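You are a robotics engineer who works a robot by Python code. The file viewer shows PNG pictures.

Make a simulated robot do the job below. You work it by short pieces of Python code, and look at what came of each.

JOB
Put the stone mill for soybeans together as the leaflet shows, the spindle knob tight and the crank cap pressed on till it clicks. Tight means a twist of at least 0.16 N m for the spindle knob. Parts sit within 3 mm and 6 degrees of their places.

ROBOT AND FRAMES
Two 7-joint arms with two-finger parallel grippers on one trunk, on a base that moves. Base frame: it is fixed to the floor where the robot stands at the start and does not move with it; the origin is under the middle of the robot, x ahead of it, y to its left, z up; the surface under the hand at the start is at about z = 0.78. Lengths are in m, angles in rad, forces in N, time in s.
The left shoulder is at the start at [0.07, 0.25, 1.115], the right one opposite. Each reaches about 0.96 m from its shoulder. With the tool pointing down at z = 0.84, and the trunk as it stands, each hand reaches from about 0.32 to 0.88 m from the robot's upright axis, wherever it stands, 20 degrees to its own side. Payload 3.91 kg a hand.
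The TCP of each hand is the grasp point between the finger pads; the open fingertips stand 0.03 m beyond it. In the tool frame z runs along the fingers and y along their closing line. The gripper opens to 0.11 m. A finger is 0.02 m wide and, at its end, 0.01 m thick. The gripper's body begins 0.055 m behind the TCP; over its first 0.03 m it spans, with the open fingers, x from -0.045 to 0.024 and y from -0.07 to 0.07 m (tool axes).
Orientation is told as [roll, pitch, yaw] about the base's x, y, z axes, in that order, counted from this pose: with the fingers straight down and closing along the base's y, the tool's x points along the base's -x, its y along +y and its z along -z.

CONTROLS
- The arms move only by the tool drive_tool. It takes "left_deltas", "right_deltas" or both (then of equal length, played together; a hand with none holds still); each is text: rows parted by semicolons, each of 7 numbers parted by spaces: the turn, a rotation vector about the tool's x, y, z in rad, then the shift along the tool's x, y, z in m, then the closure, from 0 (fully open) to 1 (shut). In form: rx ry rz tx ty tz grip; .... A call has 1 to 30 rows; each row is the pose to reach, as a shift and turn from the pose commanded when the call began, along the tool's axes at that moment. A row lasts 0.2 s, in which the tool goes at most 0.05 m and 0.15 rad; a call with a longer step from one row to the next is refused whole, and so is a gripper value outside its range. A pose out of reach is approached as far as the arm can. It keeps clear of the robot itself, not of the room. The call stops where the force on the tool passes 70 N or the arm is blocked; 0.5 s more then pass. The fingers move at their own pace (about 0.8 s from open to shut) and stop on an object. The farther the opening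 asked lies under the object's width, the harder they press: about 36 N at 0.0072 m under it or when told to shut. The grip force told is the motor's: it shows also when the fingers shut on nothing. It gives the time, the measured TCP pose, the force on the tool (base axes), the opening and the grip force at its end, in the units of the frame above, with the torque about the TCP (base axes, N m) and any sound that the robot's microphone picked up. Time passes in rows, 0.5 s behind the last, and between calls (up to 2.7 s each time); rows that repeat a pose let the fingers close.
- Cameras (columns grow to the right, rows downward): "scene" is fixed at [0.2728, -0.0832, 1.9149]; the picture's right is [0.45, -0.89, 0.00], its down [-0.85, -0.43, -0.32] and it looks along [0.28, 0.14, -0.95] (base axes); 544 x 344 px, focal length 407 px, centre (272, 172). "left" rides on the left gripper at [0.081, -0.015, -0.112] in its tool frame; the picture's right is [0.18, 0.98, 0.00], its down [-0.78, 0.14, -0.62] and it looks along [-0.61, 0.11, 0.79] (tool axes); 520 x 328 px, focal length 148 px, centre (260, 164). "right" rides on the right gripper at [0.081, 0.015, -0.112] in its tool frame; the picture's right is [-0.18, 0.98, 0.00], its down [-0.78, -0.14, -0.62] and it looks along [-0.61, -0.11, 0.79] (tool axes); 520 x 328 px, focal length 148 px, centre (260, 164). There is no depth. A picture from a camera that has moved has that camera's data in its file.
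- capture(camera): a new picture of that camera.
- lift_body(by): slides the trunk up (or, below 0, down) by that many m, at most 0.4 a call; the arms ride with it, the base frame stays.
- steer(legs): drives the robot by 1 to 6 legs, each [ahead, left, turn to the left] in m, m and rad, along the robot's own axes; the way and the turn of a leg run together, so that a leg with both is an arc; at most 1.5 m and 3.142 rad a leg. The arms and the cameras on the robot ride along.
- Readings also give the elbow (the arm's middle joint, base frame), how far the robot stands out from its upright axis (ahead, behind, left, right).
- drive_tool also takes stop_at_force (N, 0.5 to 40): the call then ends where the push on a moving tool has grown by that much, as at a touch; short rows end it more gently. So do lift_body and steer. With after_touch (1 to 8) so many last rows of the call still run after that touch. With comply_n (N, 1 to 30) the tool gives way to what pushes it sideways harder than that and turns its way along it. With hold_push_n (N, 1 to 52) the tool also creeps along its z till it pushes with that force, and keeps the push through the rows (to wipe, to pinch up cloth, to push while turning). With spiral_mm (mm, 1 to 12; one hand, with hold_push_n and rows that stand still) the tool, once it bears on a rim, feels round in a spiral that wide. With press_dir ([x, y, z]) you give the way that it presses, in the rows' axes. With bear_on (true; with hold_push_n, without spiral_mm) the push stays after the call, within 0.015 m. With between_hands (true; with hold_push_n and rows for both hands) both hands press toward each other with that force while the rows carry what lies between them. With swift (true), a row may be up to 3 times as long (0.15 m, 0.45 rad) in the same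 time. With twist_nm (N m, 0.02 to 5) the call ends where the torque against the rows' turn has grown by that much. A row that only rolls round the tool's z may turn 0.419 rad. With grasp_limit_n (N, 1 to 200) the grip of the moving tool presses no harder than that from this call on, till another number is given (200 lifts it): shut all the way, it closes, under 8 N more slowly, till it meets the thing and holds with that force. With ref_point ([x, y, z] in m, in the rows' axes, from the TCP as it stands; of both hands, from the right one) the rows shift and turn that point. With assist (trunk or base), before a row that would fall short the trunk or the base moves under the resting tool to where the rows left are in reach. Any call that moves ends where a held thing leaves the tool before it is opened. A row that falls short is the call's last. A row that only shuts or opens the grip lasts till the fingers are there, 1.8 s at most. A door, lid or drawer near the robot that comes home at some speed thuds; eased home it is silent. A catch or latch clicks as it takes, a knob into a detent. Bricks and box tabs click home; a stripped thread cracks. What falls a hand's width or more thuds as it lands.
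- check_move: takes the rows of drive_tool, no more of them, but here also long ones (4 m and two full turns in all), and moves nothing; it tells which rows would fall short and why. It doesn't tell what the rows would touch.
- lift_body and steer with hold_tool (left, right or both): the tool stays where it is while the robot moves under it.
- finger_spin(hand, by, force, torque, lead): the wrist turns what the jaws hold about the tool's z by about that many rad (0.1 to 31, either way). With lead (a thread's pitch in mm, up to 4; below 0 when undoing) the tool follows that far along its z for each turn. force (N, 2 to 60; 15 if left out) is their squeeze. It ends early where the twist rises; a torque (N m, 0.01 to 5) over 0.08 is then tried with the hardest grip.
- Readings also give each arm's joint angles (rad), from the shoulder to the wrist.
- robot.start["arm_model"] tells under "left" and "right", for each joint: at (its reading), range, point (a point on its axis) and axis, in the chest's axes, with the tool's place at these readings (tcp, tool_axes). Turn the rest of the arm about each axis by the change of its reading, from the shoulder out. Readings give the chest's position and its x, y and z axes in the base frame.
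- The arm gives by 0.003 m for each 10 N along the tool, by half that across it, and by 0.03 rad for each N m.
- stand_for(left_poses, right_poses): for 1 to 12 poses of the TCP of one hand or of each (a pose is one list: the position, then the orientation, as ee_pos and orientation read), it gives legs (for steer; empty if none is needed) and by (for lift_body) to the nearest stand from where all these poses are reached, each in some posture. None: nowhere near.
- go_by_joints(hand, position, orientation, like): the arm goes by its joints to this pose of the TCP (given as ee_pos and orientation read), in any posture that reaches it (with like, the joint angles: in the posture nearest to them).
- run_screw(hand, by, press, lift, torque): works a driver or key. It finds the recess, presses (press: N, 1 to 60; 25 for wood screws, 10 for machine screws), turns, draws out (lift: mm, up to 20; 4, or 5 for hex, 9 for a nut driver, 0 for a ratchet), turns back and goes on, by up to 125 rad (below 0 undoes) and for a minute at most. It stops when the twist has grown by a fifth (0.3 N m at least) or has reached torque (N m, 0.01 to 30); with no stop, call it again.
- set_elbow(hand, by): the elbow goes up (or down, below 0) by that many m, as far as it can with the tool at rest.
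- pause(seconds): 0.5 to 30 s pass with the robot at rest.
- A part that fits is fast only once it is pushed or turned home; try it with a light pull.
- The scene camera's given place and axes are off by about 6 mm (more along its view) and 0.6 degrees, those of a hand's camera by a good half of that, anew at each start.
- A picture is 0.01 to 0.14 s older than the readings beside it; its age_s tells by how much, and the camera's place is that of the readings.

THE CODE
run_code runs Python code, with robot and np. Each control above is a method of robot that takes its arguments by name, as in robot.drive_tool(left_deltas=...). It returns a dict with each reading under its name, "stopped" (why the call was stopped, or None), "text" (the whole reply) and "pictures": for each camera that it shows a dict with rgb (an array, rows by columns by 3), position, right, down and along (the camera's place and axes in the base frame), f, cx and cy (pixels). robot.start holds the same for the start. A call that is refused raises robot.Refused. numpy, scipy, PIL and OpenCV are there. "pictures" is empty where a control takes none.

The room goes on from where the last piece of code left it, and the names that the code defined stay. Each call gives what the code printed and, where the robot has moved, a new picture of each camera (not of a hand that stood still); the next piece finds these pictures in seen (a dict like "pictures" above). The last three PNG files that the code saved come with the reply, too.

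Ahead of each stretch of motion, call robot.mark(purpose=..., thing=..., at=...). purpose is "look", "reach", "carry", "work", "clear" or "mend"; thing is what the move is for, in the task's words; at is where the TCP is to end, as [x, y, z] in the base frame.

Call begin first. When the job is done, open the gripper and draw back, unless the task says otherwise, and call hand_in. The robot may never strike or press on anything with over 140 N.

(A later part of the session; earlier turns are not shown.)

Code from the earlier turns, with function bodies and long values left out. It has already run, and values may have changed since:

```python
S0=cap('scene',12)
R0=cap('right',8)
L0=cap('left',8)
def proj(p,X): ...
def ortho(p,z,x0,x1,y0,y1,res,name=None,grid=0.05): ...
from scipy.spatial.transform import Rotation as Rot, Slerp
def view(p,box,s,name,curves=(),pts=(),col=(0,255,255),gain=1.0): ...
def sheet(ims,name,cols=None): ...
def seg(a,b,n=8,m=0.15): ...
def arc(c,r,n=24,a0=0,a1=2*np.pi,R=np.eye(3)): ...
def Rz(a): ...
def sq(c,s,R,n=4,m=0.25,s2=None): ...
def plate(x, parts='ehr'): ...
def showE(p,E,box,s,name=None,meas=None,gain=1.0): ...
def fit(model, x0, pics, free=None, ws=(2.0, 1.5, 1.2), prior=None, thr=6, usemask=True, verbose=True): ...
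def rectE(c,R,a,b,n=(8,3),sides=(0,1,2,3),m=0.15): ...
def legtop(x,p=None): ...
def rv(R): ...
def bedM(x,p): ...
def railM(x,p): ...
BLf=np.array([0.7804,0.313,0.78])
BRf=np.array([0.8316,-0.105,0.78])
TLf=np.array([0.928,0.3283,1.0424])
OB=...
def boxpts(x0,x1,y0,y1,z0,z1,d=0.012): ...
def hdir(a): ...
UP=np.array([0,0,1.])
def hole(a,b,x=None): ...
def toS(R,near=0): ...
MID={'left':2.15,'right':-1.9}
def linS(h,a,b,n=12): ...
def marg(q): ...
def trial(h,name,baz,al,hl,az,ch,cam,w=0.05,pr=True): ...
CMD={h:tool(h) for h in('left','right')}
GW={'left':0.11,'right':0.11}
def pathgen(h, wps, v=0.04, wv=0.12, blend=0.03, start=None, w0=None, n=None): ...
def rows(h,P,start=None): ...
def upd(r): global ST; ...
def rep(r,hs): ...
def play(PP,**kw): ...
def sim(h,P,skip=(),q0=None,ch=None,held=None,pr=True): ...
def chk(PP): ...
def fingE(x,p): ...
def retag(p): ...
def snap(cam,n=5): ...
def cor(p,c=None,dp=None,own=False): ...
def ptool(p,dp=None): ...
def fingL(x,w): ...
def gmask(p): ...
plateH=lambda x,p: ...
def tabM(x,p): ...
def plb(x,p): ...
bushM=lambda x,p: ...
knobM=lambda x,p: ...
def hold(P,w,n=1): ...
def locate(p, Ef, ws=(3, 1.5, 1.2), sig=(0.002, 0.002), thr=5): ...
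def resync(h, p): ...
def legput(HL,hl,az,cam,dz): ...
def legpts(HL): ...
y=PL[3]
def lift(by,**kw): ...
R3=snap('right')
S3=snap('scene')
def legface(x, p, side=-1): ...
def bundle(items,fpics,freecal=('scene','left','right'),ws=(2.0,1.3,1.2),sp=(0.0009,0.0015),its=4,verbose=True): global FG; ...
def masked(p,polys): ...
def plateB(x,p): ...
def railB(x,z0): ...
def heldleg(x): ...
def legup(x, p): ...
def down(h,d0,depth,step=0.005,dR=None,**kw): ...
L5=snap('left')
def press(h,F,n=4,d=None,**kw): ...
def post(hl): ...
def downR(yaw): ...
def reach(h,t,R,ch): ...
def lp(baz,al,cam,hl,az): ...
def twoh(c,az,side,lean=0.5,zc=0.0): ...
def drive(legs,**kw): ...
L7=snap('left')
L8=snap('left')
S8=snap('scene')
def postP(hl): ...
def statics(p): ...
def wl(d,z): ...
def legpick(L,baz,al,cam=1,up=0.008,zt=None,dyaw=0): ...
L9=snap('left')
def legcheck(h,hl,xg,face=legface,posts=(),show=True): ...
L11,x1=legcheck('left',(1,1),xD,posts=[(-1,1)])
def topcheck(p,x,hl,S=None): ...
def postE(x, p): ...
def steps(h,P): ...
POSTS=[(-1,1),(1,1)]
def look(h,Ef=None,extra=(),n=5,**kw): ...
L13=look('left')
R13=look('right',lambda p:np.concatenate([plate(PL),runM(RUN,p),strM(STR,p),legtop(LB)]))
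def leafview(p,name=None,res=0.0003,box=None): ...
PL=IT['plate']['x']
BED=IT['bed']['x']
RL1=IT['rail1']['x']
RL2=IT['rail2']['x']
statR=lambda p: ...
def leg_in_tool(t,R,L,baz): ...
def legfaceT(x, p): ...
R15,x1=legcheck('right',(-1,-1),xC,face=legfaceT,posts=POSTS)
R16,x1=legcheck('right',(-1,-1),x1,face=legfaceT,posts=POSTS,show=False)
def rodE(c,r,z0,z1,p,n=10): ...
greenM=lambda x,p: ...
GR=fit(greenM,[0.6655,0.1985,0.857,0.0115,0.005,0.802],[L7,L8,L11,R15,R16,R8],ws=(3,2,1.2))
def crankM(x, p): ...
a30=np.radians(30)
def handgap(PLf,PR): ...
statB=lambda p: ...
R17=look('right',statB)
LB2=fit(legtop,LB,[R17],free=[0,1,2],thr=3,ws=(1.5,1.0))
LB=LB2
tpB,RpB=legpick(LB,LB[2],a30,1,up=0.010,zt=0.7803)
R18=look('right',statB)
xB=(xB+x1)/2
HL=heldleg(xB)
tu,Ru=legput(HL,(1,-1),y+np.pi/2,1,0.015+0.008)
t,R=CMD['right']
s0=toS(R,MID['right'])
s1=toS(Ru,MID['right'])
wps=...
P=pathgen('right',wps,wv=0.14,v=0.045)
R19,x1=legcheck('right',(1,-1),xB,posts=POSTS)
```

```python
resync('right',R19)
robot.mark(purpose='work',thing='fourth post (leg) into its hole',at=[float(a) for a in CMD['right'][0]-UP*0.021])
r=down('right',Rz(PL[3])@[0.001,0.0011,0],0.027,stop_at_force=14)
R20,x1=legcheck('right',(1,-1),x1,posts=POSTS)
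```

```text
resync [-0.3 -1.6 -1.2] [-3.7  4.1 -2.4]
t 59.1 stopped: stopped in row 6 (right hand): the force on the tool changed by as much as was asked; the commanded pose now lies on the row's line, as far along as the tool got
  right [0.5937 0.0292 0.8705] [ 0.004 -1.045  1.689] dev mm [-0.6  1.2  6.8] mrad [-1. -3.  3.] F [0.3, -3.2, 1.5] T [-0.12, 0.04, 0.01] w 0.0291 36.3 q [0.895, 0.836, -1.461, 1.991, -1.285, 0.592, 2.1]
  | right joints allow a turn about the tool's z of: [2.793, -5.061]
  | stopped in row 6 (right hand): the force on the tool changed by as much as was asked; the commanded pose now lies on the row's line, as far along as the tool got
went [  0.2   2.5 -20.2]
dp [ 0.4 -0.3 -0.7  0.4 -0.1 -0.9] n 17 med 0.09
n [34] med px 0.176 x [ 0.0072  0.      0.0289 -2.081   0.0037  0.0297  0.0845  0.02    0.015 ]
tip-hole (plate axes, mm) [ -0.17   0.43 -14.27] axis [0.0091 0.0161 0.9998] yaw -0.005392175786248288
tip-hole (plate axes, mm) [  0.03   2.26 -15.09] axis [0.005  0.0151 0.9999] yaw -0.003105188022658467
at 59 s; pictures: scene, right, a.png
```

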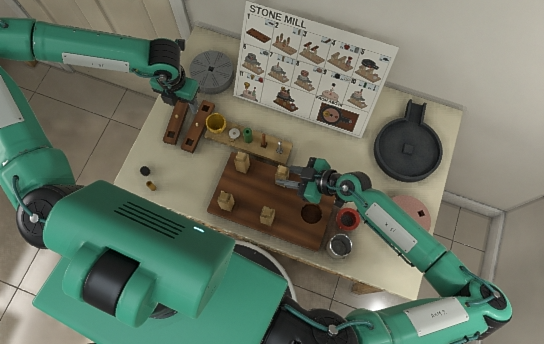

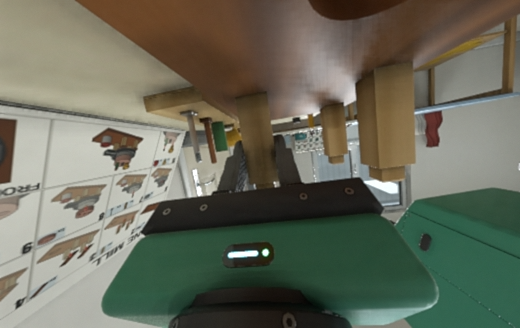

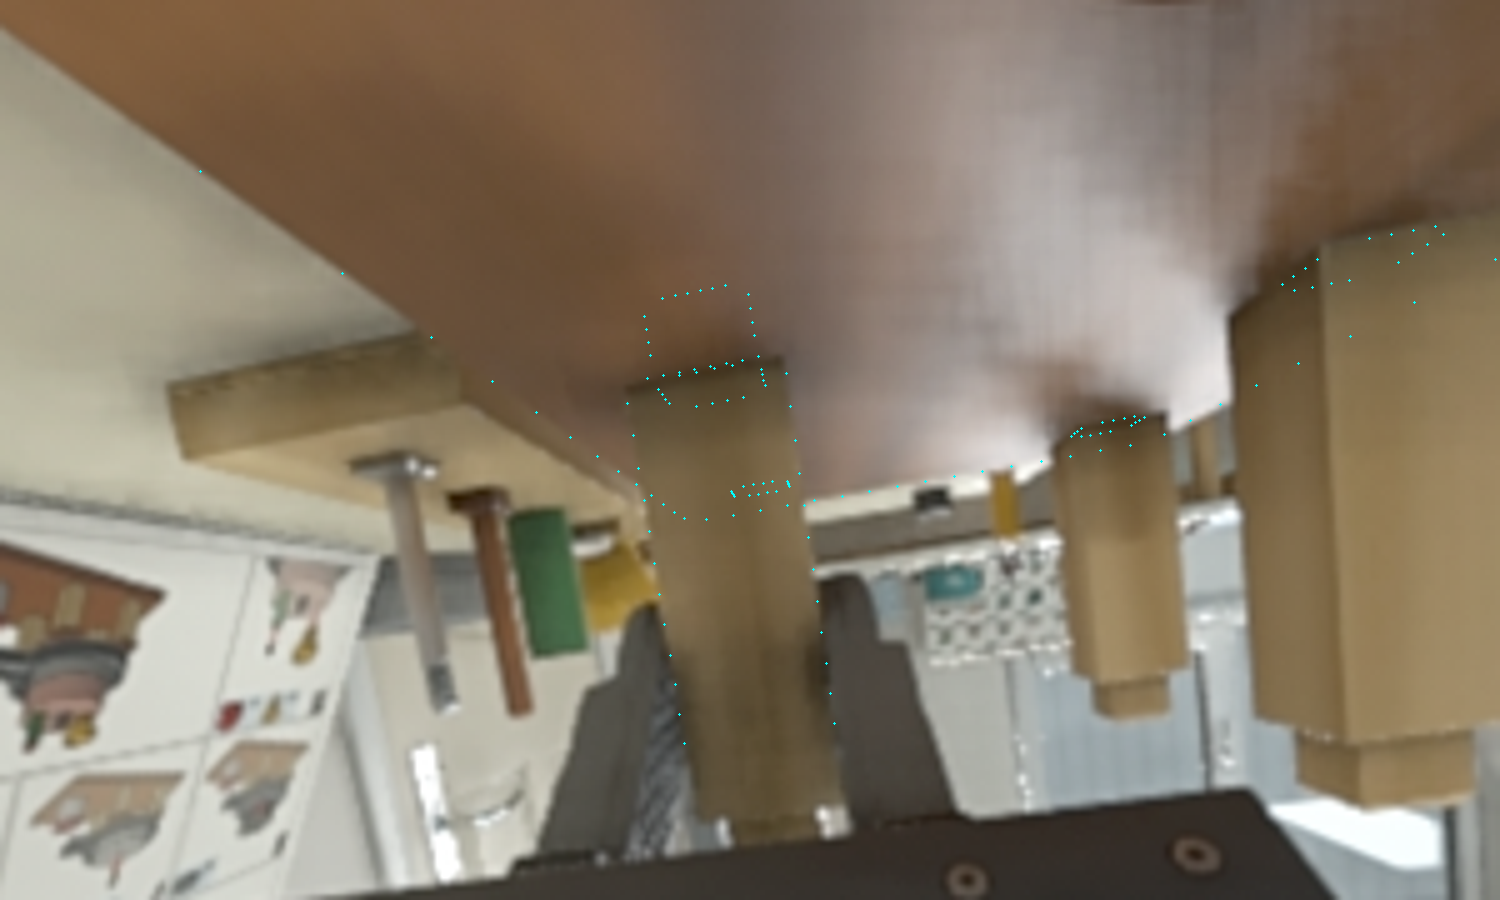

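```python
resync('right',R20); post((1,-1)); POSTS.append((1,-1))
ims=[]
for p in (L8,L9,L13,R15,L5):
    for RL in (RL1,RL2):
        c=np.array([*RL[:2],0.803]); half=int(0.022*148/((c-cor(p)['position'])@cor(p)['along']))+2; u=np.round(proj(cor(p),c))
        ims.append(view(p,(u[0]-half,u[1]-half,u[0]+half,u[1]+half),300/(2*half),None,gain=1.3))
sheet(ims[0::2]+ims[1::2],'a.png',5)
ortho(cor(L13),0.799,0.52,0.76,0.22,0.48,0.0003,'b.png',grid=0.02)
hopM=lambda x,p:np.concatenate([arc(x[:3],x[3],28),arc(x[:3],x[4],28)])
HP=fit(hopM,[0.653,0.297,0.845,0.03,0.027],[L7,L8,L13,R17,R15],ws=(3,2,1.2))
washM=lambda x,p:np.concatenate([arc(x[:3],x[3],20),arc(x[:3],x[4],10)])
WS=fit(washM,[0.66,0.242,0.806,0.016,0.0045],[L7,L8,L11,R17,R18,R15],ws=(3,2,1.2))
```

```text
resync [ 0.2  0.8 -0.3] [ 0.6 -0.2 -0.7]
n [44, 41, 47, 43, 24] med px 0.13 x [0.6534 0.2964 0.8463 0.0287 0.0251]
n [30, 30, 28, 30, 30, 26] med px 0.147 x [0.66   0.242  0.8086 0.0161 0.0046]
at 59 s; pictures: a.png, b.png
```

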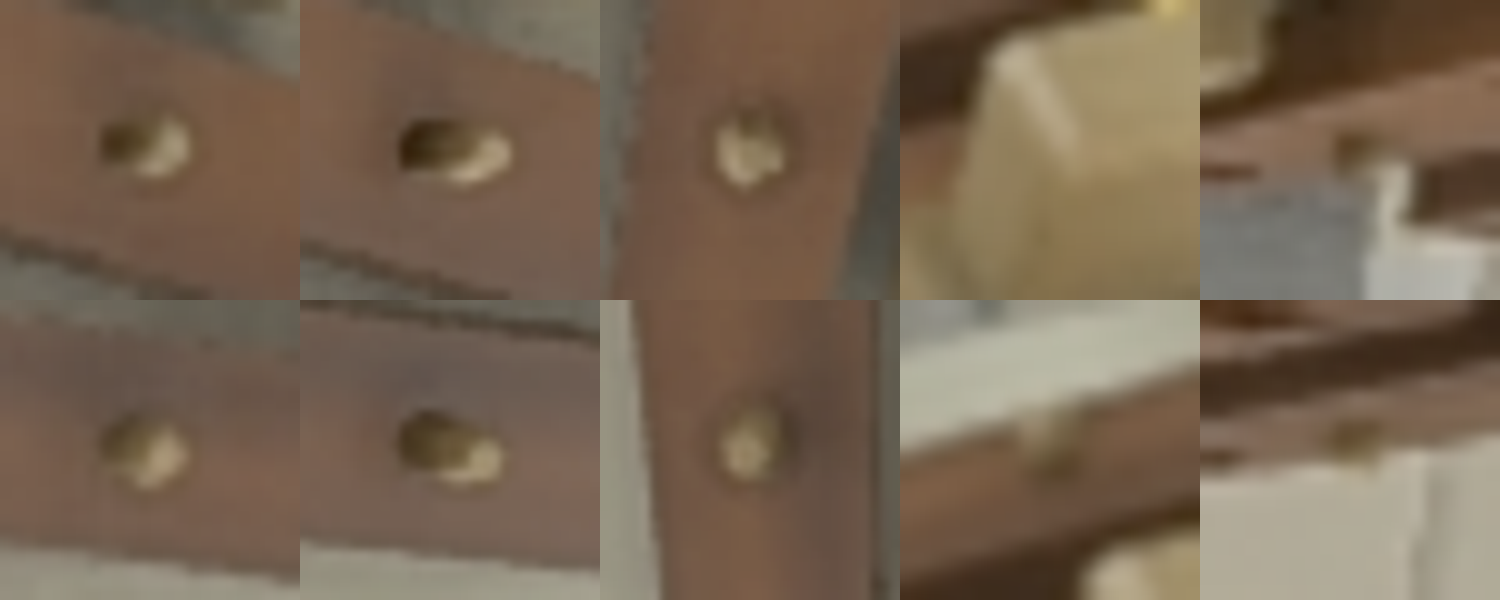

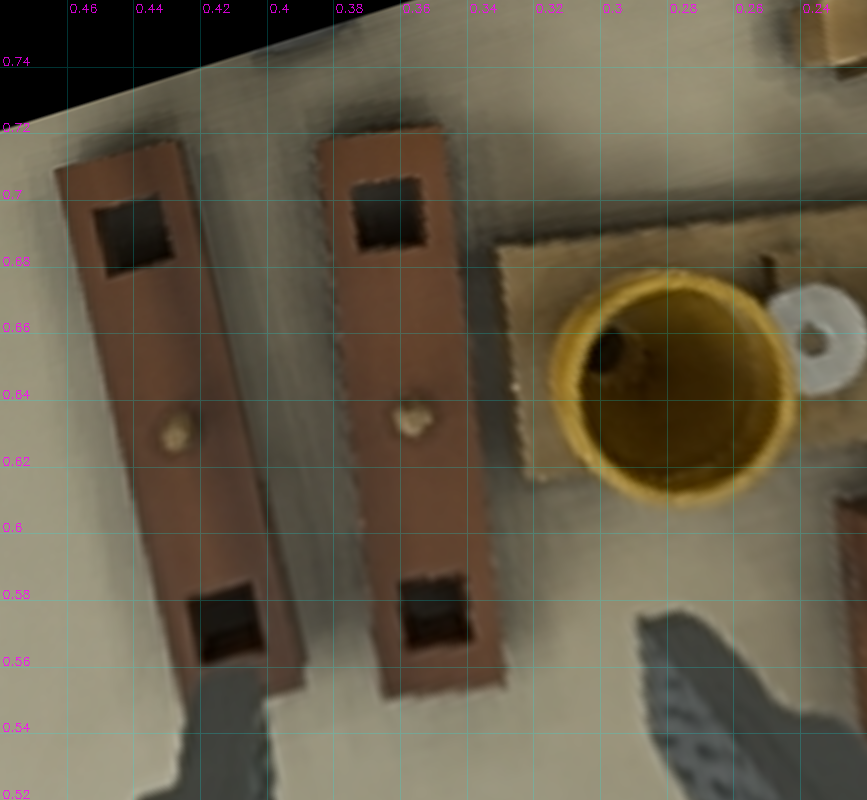

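```python
OB['hopper']=('c',HP[:2],0.029,0.8,0.847);OB['washer']=('c',WS[:2],0.016,0.79,0.809)
OB['rack']=('b',[0.6665,0.197,0.789],Rz(.117),[0.07,0.263,0.018])
for n,RL in(('rail1',RL1),('rail2',RL2)): OB[n]=('b',[*RL[:2],0.79],Rz(RL[3]),[0.17,0.038,0.02])
CUP=fit(lambda x,p:np.concatenate([rodE(x[:2],x[3],0.79,x[2]-0.004,p),arc([x[0],x[1],x[2]],x[4],24)]),[0.4895,-0.174,0.858,0.029,0.026],[S8,S3,R0,R3,R13,L0],ws=(2.5,1.5,1.2))
tr=np.array([*RL1[:2],0.8135])-hdir(RL1[3])*0.037; Rr=downR(RL1[3]+np.pi)
n=14
PLf=pathgen('left',[(tr+UP*0.045,Rr,0.049),(tr,Rr,0.049)],n=n-1); PLf=[(*CMD['left'],GW['left'])]+PLf
t,R=CMD['right']; s0=toS(R,MID['right'])
PR=[(t,R,0.056)]+pathgen('right',[(t-hdir(y+np.pi/2)*0.03+UP*0.06,s0,0.056),(np.array([CUP[0]+0.005,CUP[1]+0.01,0.935]),np.array([0,0,-3.9]),0.078)],w0=0.056,n=n-1)
sim('left',PLf,skip=('rail1',));sim('left',PLf,skip=('rail1','table'));sim('right',PR);print(steps('left',PLf),steps('right',PR));chk({'left':PLf,'right':PR})
```

```text
n [44, 44, 43, 44, 38, 12] med px 0.258 x [ 0.4923 -0.1746  0.8541  0.0253  0.0261]
left rows 14 ikerr 0.000 margin 0.35 {'fing': (0.0035, 'rack', 11), 'body': (0.0215, 'hopper', 13), 'arm': (0.1108, 'hopper', 13)}
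left rows 14 ikerr 0.000 margin 0.35 {'fing': (0.0035, 'rack', 11), 'body': (0.0215, 'hopper', 13), 'arm': (0.1108, 'hopper', 13)}
right rows 14 ikerr 0.003 margin 0.01 {'fing': (0.0116, 'post1-1', 2), 'body': (0.0152, 'plate', 0), 'arm': (0.0853, 'cup', 0)}
(np.float64(0.0131), np.float64(0.001)) (np.float64(0.0408), np.float64(0.123))
check: right hand would fall short: row 14 (row 14: joint 4 at its end (1 is at the shoulder); short by 0.003 m and 0.017 rad; the last pose is in reach with the trunk moved by 0.05 m; with assist the robot looks for a place from which the rows are in reach)
at 59 s; pictures: scene
```

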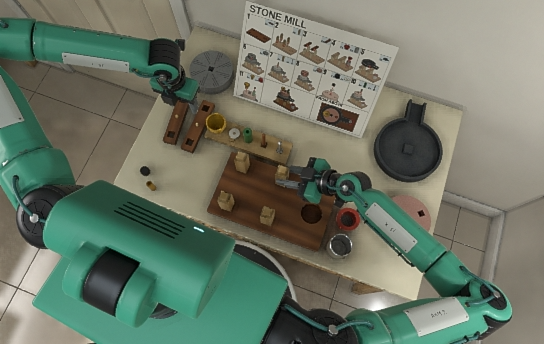

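```python
tr=np.array([*RL1[:2],0.8135])-hdir(RL1[3])*0.040
PLf=pathgen('left',[(tr+UP*0.045,Rr,0.049),(tr,Rr,0.049)],n=n-2); PLf=hold(PLf,0.049,1)
PR=[(t,R,0.056)]+pathgen('right',[(t-hdir(y+np.pi/2)*0.03+UP*0.06,s0,0.056),(np.array([CUP[0]+0.015,CUP[1]+0.005,0.915]),np.array([0,0,-3.9]),0.078)],w0=0.056,n=n-1)
PLf=hold(PLf,0.0,1)
sim('left',PLf[:-1],skip=('rail1','table'));sim('right',PR);print(steps('left',PLf),steps('right',PR),len(PLf),len(PR));chk({'left':PLf,'right':PR})
robot.mark(purpose='reach',thing='first rail (cross beam); right hand lets go of the fourth post',at=[float(a) for a in tr])
r=play({'left':PLf,'right':PR})
statL=lambda p:np.concatenate([plate(PL),bedM(BED,p),railM(RL2,0),hopM(HP,p),greenM(GR,p)])
L21=look('left',statL); S21=snap('scene',10)
R21=look('right',statR)
showE(L21,np.concatenate([statL(L21),railM(RL1,0)]),(60,0,460,220),3.8,'a.png',gain=1.2)
```

```text
left rows 13 ikerr 0.000 margin 0.35 {'fing': (0.0065, 'rack', 9), 'body': (0.0215, 'hopper', 11), 'arm': (0.1112, 'hopper', 11)}
right rows 14 ikerr 0.000 margin 0.05 {'fing': (0.0118, 'post1-1', 2), 'body': (0.0152, 'plate', 0), 'arm': (0.0853, 'cup', 0)}
(np.float64(0.0145), np.float64(0.001)) (np.float64(0.0407), np.float64(0.123)) 14 14
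check: every row is in reach
t 63.3 stopped: None
  left [0.5968 0.3512 0.8152] [-0.003 -0.001 -3.022] dev mm [ 0.4 -0.8  1.7] mrad [3. 1. 4.] F [0.4, -0.4, -0.3] T [-0.03, -0.05, -0.01] w 0.0373 36.3 q [1.531, 0.983, -2.168, 2.107, -1.948, 1.052, 1.349]
  right [ 0.5076 -0.169   0.9151] [-0.003 -0.002  2.386] dev mm [0.3 0.6 0.1] mrad [ 4. -1.  3.] F [-0.4, 0.8, -0.3] T [0.03, 0.0, 0.01] w 0.0776 0.0 q [1.262, 1.105, -1.662, 2.477, -1.951, 1.454, 2.157]
  | left joints allow a turn about the tool's z of: [4.363, -1.745]
  | right joints allow a turn about the tool's z of: [0.873, -5.236]
dp [-0.6  1.  -0.5  0.9  1.5  0.5] n 129 med 0.18
left vis-cmd [ 0.4 -1.7  2. ] [2.  3.2 4.2]
dp [ 1.4  1.1  0.1  1.3  0.3 -1.3] n 91 med 0.15
right vis-cmd [ 1.4  0.8 -0.5] [ 4.  -2.3  2. ]
at 63 s; pictures: scene, right, left, a.png
```

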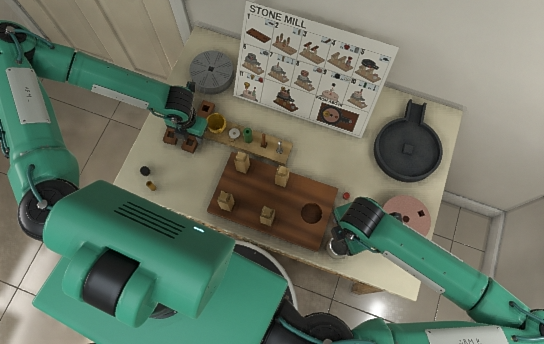

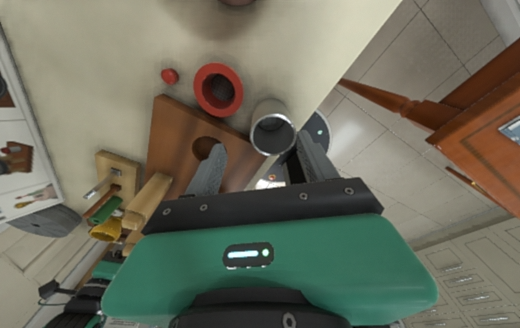

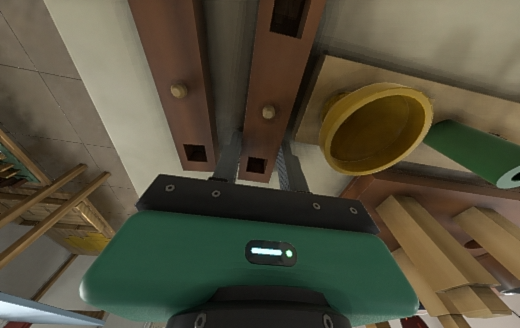

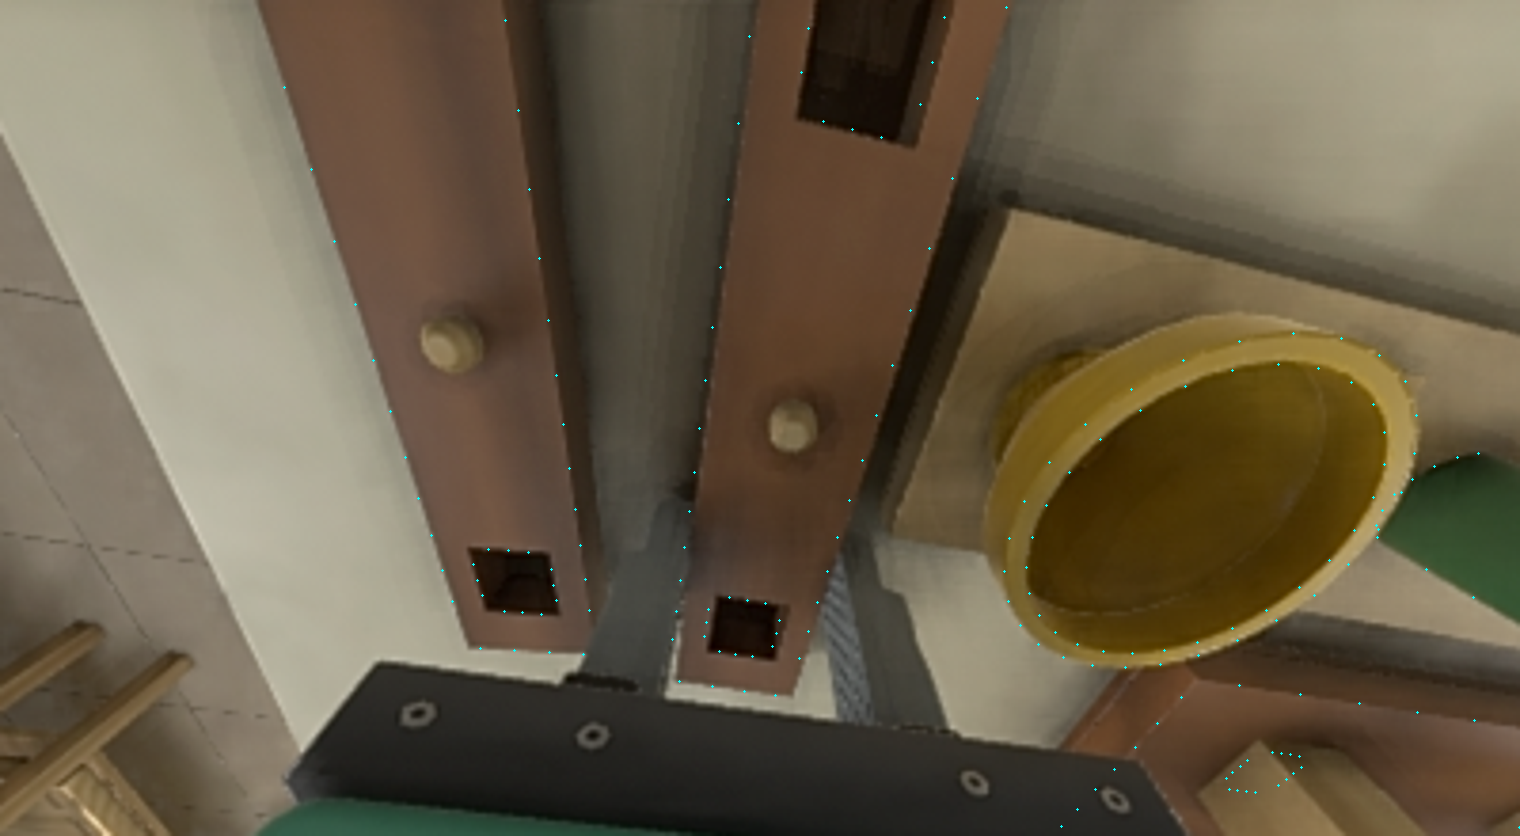

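```python
resync('left',L21); resync('right',R21)
RAILL=np.concatenate([rectE([0,0,0],np.eye(3),0.1696,0.038,(16,4),m=.08),sq([0.06,0,0],0.0203,np.eye(3),4),sq([-0.06,0,0],0.0203,np.eye(3),4)])
def heldM(EL,R0):
    def f(x,p):
        t,R=ptool(p); return (EL@(Rot.from_rotvec(x[3:6]).as_matrix()@R0).T+x[:3])@R.T+t
    return f
def intool(p,c,W): t,R=ptool(p); return R.T@(np.asarray(c)-t),R.T@W
c0,R0h=intool(L21,RL1[:3],Rz(RL1[3])); print(c0)
railH=heldM(RAILL,R0h)
xr=fit(railH,[*c0,0,0,0],[L21],ws=(3,2,1.2),prior=[.002,.002,.001,.02,.01,.02])
HR=(xr[:3],Rot.from_rotvec(xr[3:]).as_matrix()@R0h); print(HR)
def tenonS(x,p):
    R=Rz(PL[3]); c=np.array([x[0],x[1],PL[2]+0.0845]); return np.concatenate([sq(c,0.0297,R,5,.15),sq(c+UP*0.0155,0.019,R,3,.25)])
for hl in POSTS:
    x=fit(tenonS,hole(*hl)[:2],[S21],ws=(1.2,1),thr=3,verbose=False); print(hl,np.round(Rz(PL[3])[:2,:2].T@(x-hole(*hl)[:2])*1e3,1))
for hl,ps in (((-1,-1),[R19,R20]),((-1,1),[R19,R20,L11,R16]),((1,1),[R16,R15,R17])):
    x=fit(postE,[*hole(*hl)[:2],PL[3],0,0],ps,usemask=False,thr=4,verbose=False); print(hl,'base',np.round(Rz(PL[3])[:2,:2].T@(x[:2]-hole(*hl)[:2])*1e3,1),'top',np.round(Rz(PL[3])[:2,:2].T@(x[:2]+0.095*np.array([x[4],-x[3]])-hole(*hl)[:2])*1e3,1),'yaw',round(x[2]-PL[3],3))
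print(fit(lambda x,p:plate(x),PL,[S21],free=[0,1,3],usemask=False)[:4]-PL[:4], fit(lambda x,p:plate(x),PL,[S0],free=[0,1,3],usemask=False)[:4]-PL[:4])
```

```text
resync [ 0.4 -1.7  2. ] [2.  3.2 4.2]
resync [ 1.4  0.8 -0.5] [ 4.  -2.3  2. ]
[ 0.0399 -0.0015  0.016 ]
n [45] med px 0.113 x [ 0.0395 -0.0004  0.0159 -0.0125  0.0036 -0.0089]
(array([ 0.0395, -0.0004,  0.0159]), array([[ 1.    , -0.0047, -0.0067],
       [-0.0048, -0.9999, -0.0148],
       [-0.0066,  0.0149, -0.9999]]))
(-1, 1) [0.6 0.1]
(1, 1) [ 0.2 -0.6]
(-1, -1) [0.9 0.1]
(1, -1) [0.6 0.6]
(-1, -1) base [-0.3  0.3] top [ 0.4 -0.8] yaw 0.005
(-1, 1) base [ 0.2 -0.3] top [0.4 0.6] yaw 0.008
(1, 1) base [ 0.5 -0.5] top [-0.1  0.8] yaw -0.014
n [121] med px 0.331 x [0.5211 0.1    0.8073 0.1378 0.1198 0.0203 0.1698 0.0299 0.0948 0.1098 0.2198 0.7834]
n [141] med px 0.091 x [0.5246 0.1003 0.8073 0.1208 0.1198 0.0203 0.1698 0.0299 0.0948 0.1098 0.2198 0.7834]
[-0.0033 -0.0003  0.      0.0156] [ 0.0002  0.      0.     -0.0014]
at 63 s; pictures: none, as the robot has not moved
```

```python
del OB['rail1']
ZR=PL[2]+0.0845   # top of the post shoulders
def place(H,c,W):
    R=W@H[1].T; return np.asarray(c)-R@H[0],R
def railc(b,dz=0): return np.array([*PL[:2],ZR+0.0195+dz])+Rz(PL[3])@[0,b*0.06,0]
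tu,Ru=place(HR,railc(-1,0.0155+0.007),Rz(PL[3]))
railP=boxpts(-.085,.085,-.019,.019,-.02,0)@HR[1].T+HR[0]
t,R=CMD['left']
P=pathgen('left',[(t+UP*0.06+[0,0.002,0],R),(np.array([0.56,0.28,tu[2]+0.022]),Ru),(tu+UP*0.022,Ru),(tu,Ru)],blend=0.03)
sim('left',P,held=railP,skip=('table',));print(steps('left',P),handgap(P,[(*CMD['right'],.078)]*len(P)));chk({'left':P})
```

```text
left rows 13 ikerr 0.000 margin 0.15 {'fing': (0.0126, 'post-1-1', 12), 'body': (0.0374, 'hopper', 0), 'arm': (0.1259, 'hopper', 0), 'held': (0.0065, 'post1-1', 12)}
(np.float64(0.0396), np.float64(0.004)) 0.076
check: every row is in reach
at 63 s; pictures: scene
```

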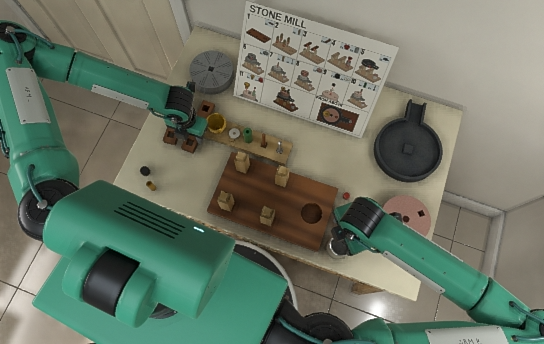

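```python
robot.mark(purpose='carry',thing='first rail (cross beam)',at=[float(a) for a in tu-UP*0.0225])
r=play({'left':P})
def railcheck(b,xr,railH,R0h,extra=(),Ef=None):
    p=snap('left'); H=(xr[:3],Rot.from_rotvec(xr[3:]).as_matrix()@R0h); t,R=ptool(p)
    masked(p,[(boxpts(-.085,.085,-.019,.019,-.02,0)@H[1].T+H[0])@R.T+t]+[postP(q) for q in POSTS]+list(extra)); locate(p,Ef or (lambda p:np.concatenate([plate(PL),greenM(GR,p),washM(WS,p),hopM(HP,p)])))
    x=fit(railH,xr,[p],ws=(2,1.2),prior=[.001,.001,.0005,.01,.01,.01],usemask=False); H=(x[:3],Rot.from_rotvec(x[3:]).as_matrix()@R0h); t,R=ptool(p)
    out=[]
    for a in(1,-1):
        c=t+R@(H[0]+H[1]@[a*0.06,0,-0.0195]); d=Rz(PL[3]).T@(c-hole(a,b)-UP*0.0845); out.append(d); print('hole',a,'bottom - post shoulder mm',np.round(d*1e3,1))
    print('tilt',(Rz(PL[3]).T@R@H[1])[:,2])
    tops=np.concatenate([sq(hole(a,b)+UP*0.1,0.018,Rz(PL[3]),6,.05) for a in(1,-1)]+[sq(hole(a,-b)+UP*0.1,0.018,Rz(PL[3]),6,.05) for a in(1,-1)])
    showE(p,np.concatenate([railH(x,p),tops,plate(PL)]),(60,0,460,220),3.8,'a.png',gain=1.3)
    return p,x,np.array(out)
L22,xr2,d=railcheck(-1,xr,railH,R0h)
```

```text
t 66.3 stopped: None
  left [0.49   0.0382 0.9498] [-0.012 -0.003 -3.026] dev mm [-2.8  2.7 -0.1] mrad [-2. -4. -2.] F [-0.3, 0.8, -0.8] T [0.01, 0.0, 0.02] w 0.0373 35.9 q [1.646, 0.152, -1.869, 2.196, -1.674, 1.304, 2.161]
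  | left joints allow a turn about the tool's z of: [5.061, -0.873]
dp [ 0.7  1.7 -0.9  1.5  0.2 -0.5] n 60 med 0.15
n [53] med px 0.226 x [ 0.0396  0.0001  0.0176  0.001  -0.0169  0.0001]
hole 1 bottom - post shoulder mm [-1.4  1.8 19.2]
hole -1 bottom - post shoulder mm [-1.4  3.  21.4]
tilt [ 0.0188 -0.013   0.9997]
at 66 s; pictures: scene, left, a.png
```

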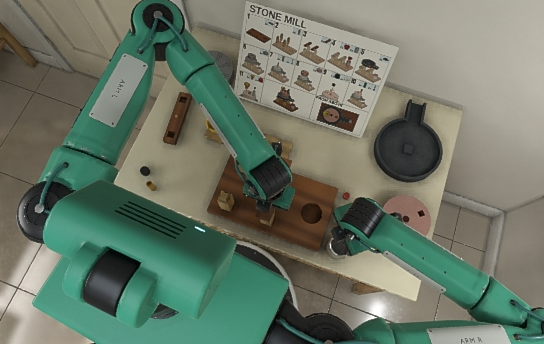

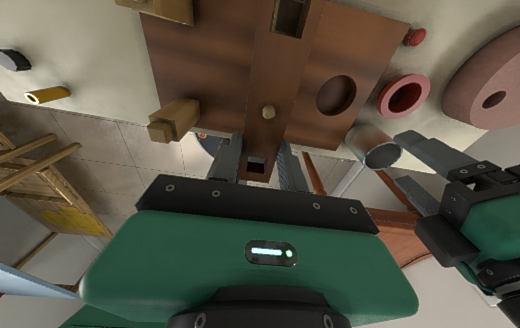

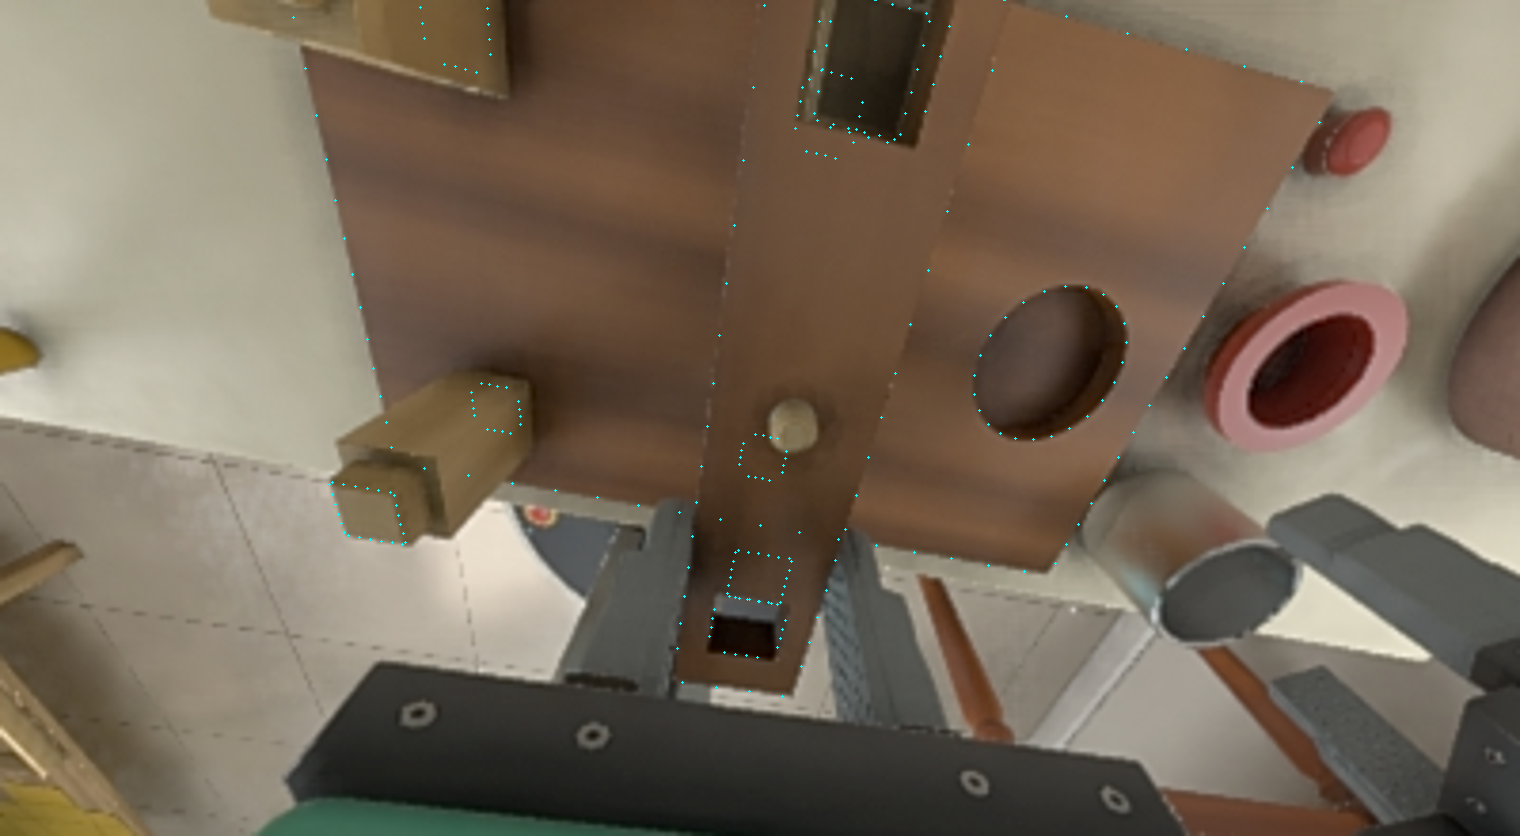

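```python
t,R=ptool(L22)
for a in(1,-1):
    c=t+R@(HR[0]+HR[1]@[a*0.06,0,-0.0195]); print(a,np.round(Rz(PL[3]).T@(c-hole(a,-1)-UP*0.0845)*1e3,1))
print((Rz(PL[3]).T@R@HR[1])[:,2], t, L22['raw'][0],L22['raw'][2],CMD['left'][0])
def outl(c,s,R): return np.asarray(c)+np.array([[1,1,0],[-1,1,0],[-1,-1,0],[1,-1,0],[1,1,0]])*s/2@R.T
cur=[outl(hole(1,-1)+UP*0.1,0.017,Rz(PL[3])),outl(hole(-1,1)+UP*0.1,0.017,Rz(PL[3])),outl(hole(-1,1)+UP*0.0845,0.0297,Rz(PL[3]))]
cur2=[outl(t+R@(HR[0]+HR[1]@[0.06,0,dz]),0.0205,R@HR[1]) for dz in(0,-0.0195)]
sheet([view(cor(L22),(260,0,320,50),12,None,curves=cur+cur2,gain=2),view(cor(L22),(260,0,320,50),12,None,gain=2),view(cor(L22),(140,100,200,150),12,None,curves=cur,gain=1.5),view(cor(L22),(140,100,200,150),12,None,gain=1.5)],'a.png',2)
R22=look('right',statR); view(cor(R22),(100,140,220,260),8,'b.png',gain=1.3)
```

```text
1 [-1.1  2.5 22.1]
-1 [-1.1  2.7 21.9]
[-0.0017  0.0005  1.    ] [0.4913 0.038  0.9494] [0.49   0.0382 0.9498] [0.4912 0.0344 0.9508] [0.4928 0.0355 0.9499]
dp [ 1.4  1.9 -0.1  1.5  0.2 -1.2] n 91 med 0.15
right vis-cmd [-0.3 -0.6 -0.7] [ 0.8  1.  -0.1]
at 66 s; pictures: a.png, b.png
```

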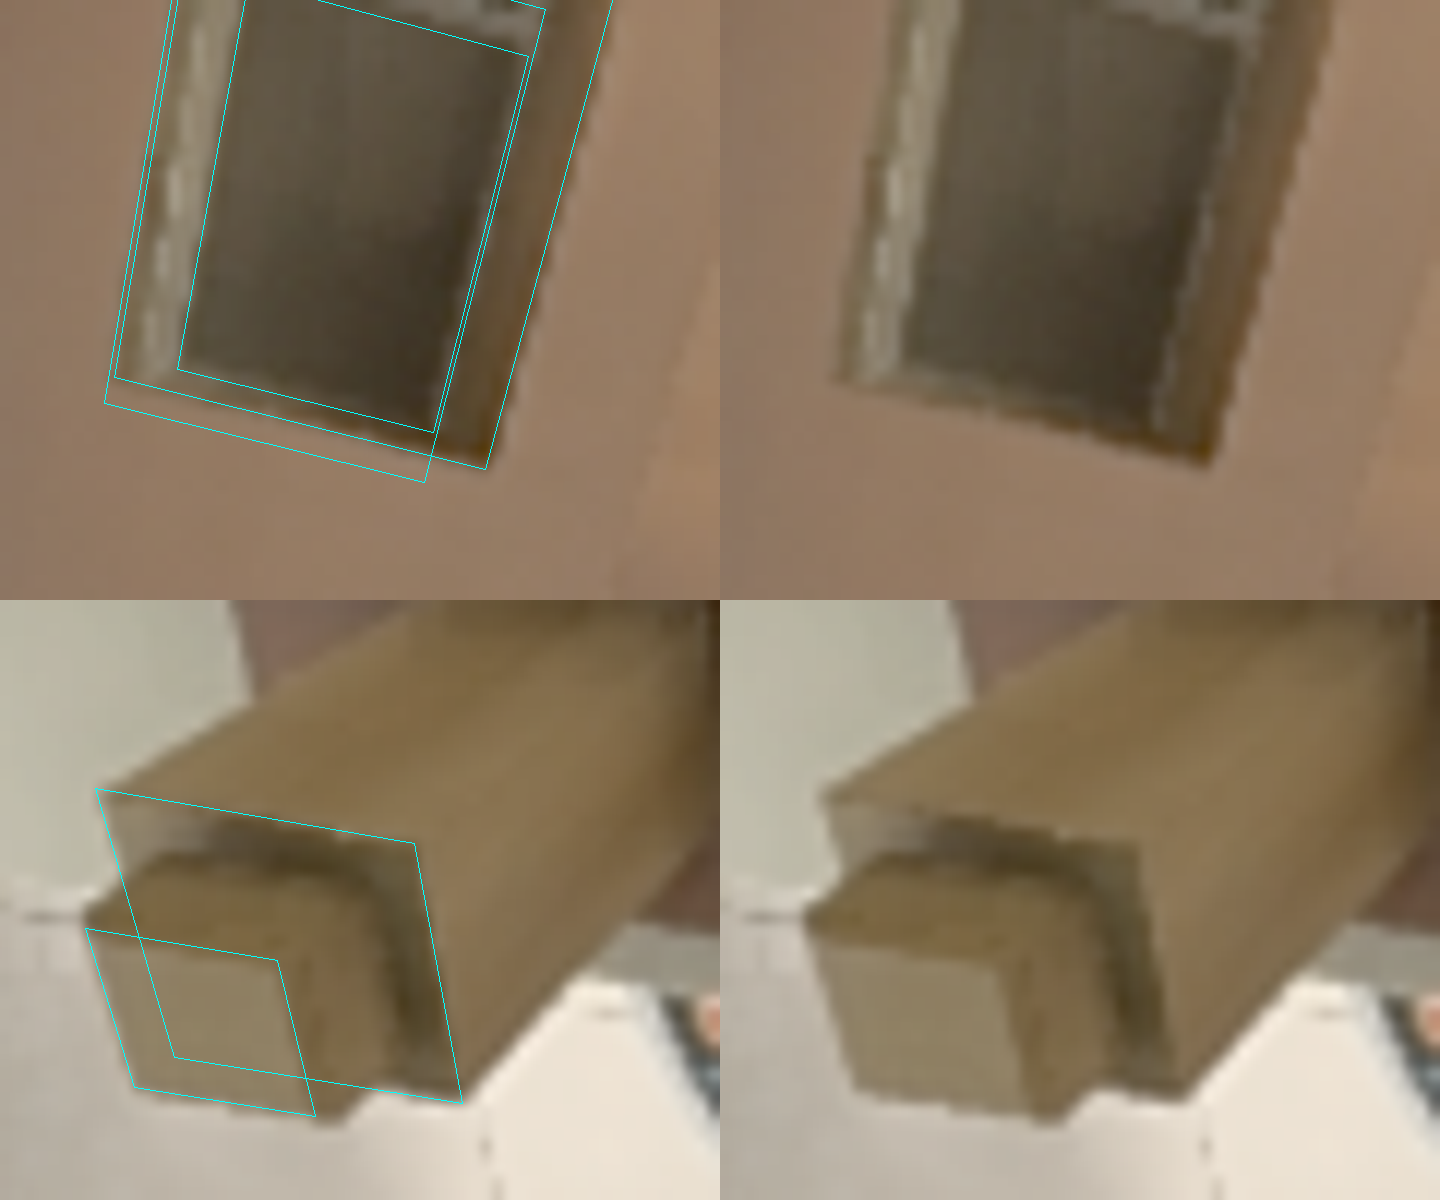

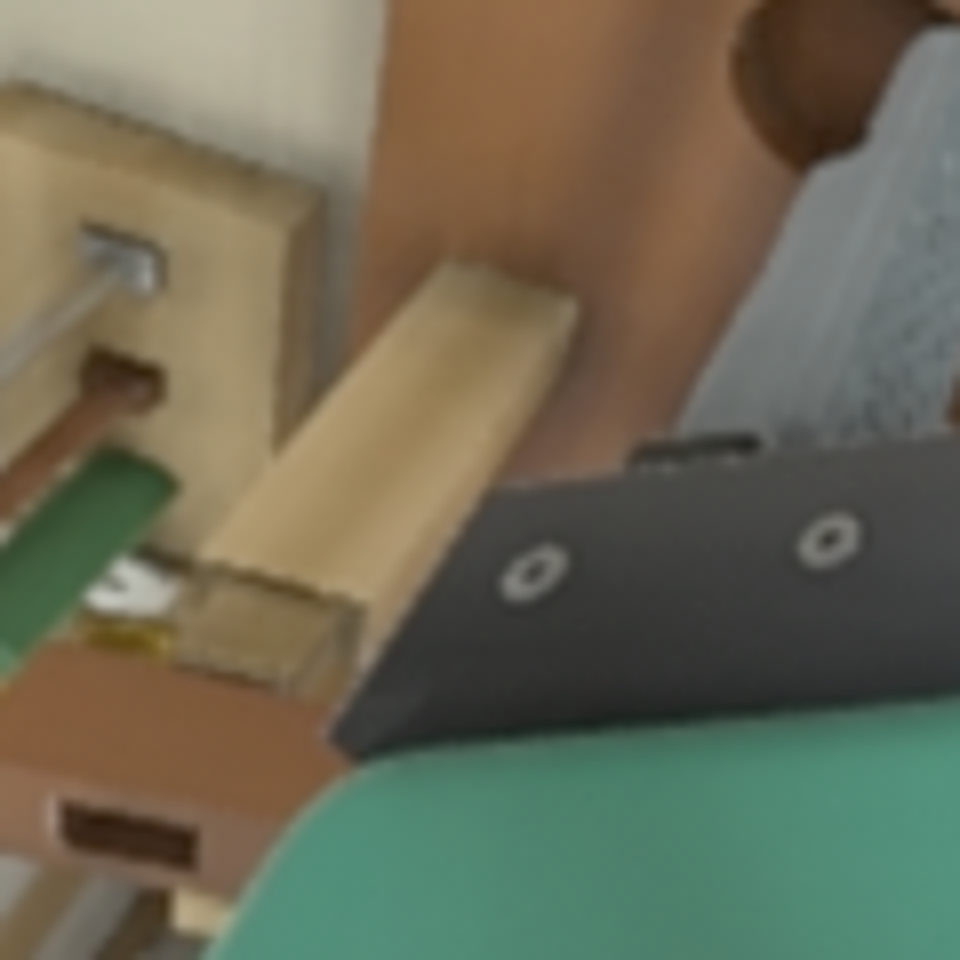

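```python
resync('left',L22)
robot.mark(purpose='work',thing='first rail onto the posts',at=[float(a) for a in CMD['left'][0]-UP*0.022])
r=down('left',Rz(PL[3])@[0.0013,-0.0025,0],0.028,stop_at_force=10)
L23,xr2,d=railcheck(-1,xr,railH,R0h)
t,R=ptool(L23)
for a in(1,-1):
    c=t+R@(HR[0]+HR[1]@[a*0.06,0,-0.0195]); print(a,np.round(Rz(PL[3]).T@(c-hole(a,-1)-UP*0.0845)*1e3,1))
R23=snap('right');view(cor(R23),(100,140,220,260),8,'b.png',gain=1.3)
```

```text
resync [-1.5  2.5 -0.5] [-0.3 -1.8 -1.2]
t 68.2 stopped: stopped in row 6 (left hand): the force on the tool changed by as much as was asked; the commanded pose now lies on the row's line, as far along as the tool got
  left [0.4915 0.0342 0.9285] [-0.012 -0.003 -3.026] dev mm [-1.4 -1.5  7.1] mrad [-2. -2. -1.] F [0.1, -0.1, 0.5] T [0.0, 0.05, 0.06] w 0.0373 35.2 q [1.609, 0.14, -1.901, 2.169, -1.719, 1.292, 2.159]
  | left joints allow a turn about the tool's z of: [5.061, -0.873]
  | stopped in row 6 (left hand): the force on the tool changed by as much as was asked; the commanded pose now lies on the row's line, as far along as the tool got
went [  0.2  -3.8 -20.9]
dp [ 0.9  1.2 -0.6  1.4  0.5  0.2] n 58 med 0.16
n [53] med px 0.201 x [ 0.0394 -0.0004  0.0159 -0.0089  0.0075 -0.0073]
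hole 1 bottom - post shoulder mm [ 0.6 -1.6  1.7]
hole -1 bottom - post shoulder mm [ 0.6 -1.2  0.8]
tilt [-0.0078 -0.0032  1.    ]
1 [ 0.6 -1.6  1.5]
-1 [ 0.6 -1.4  1. ]
at 68 s; pictures: scene, left, a.png, b.png
```

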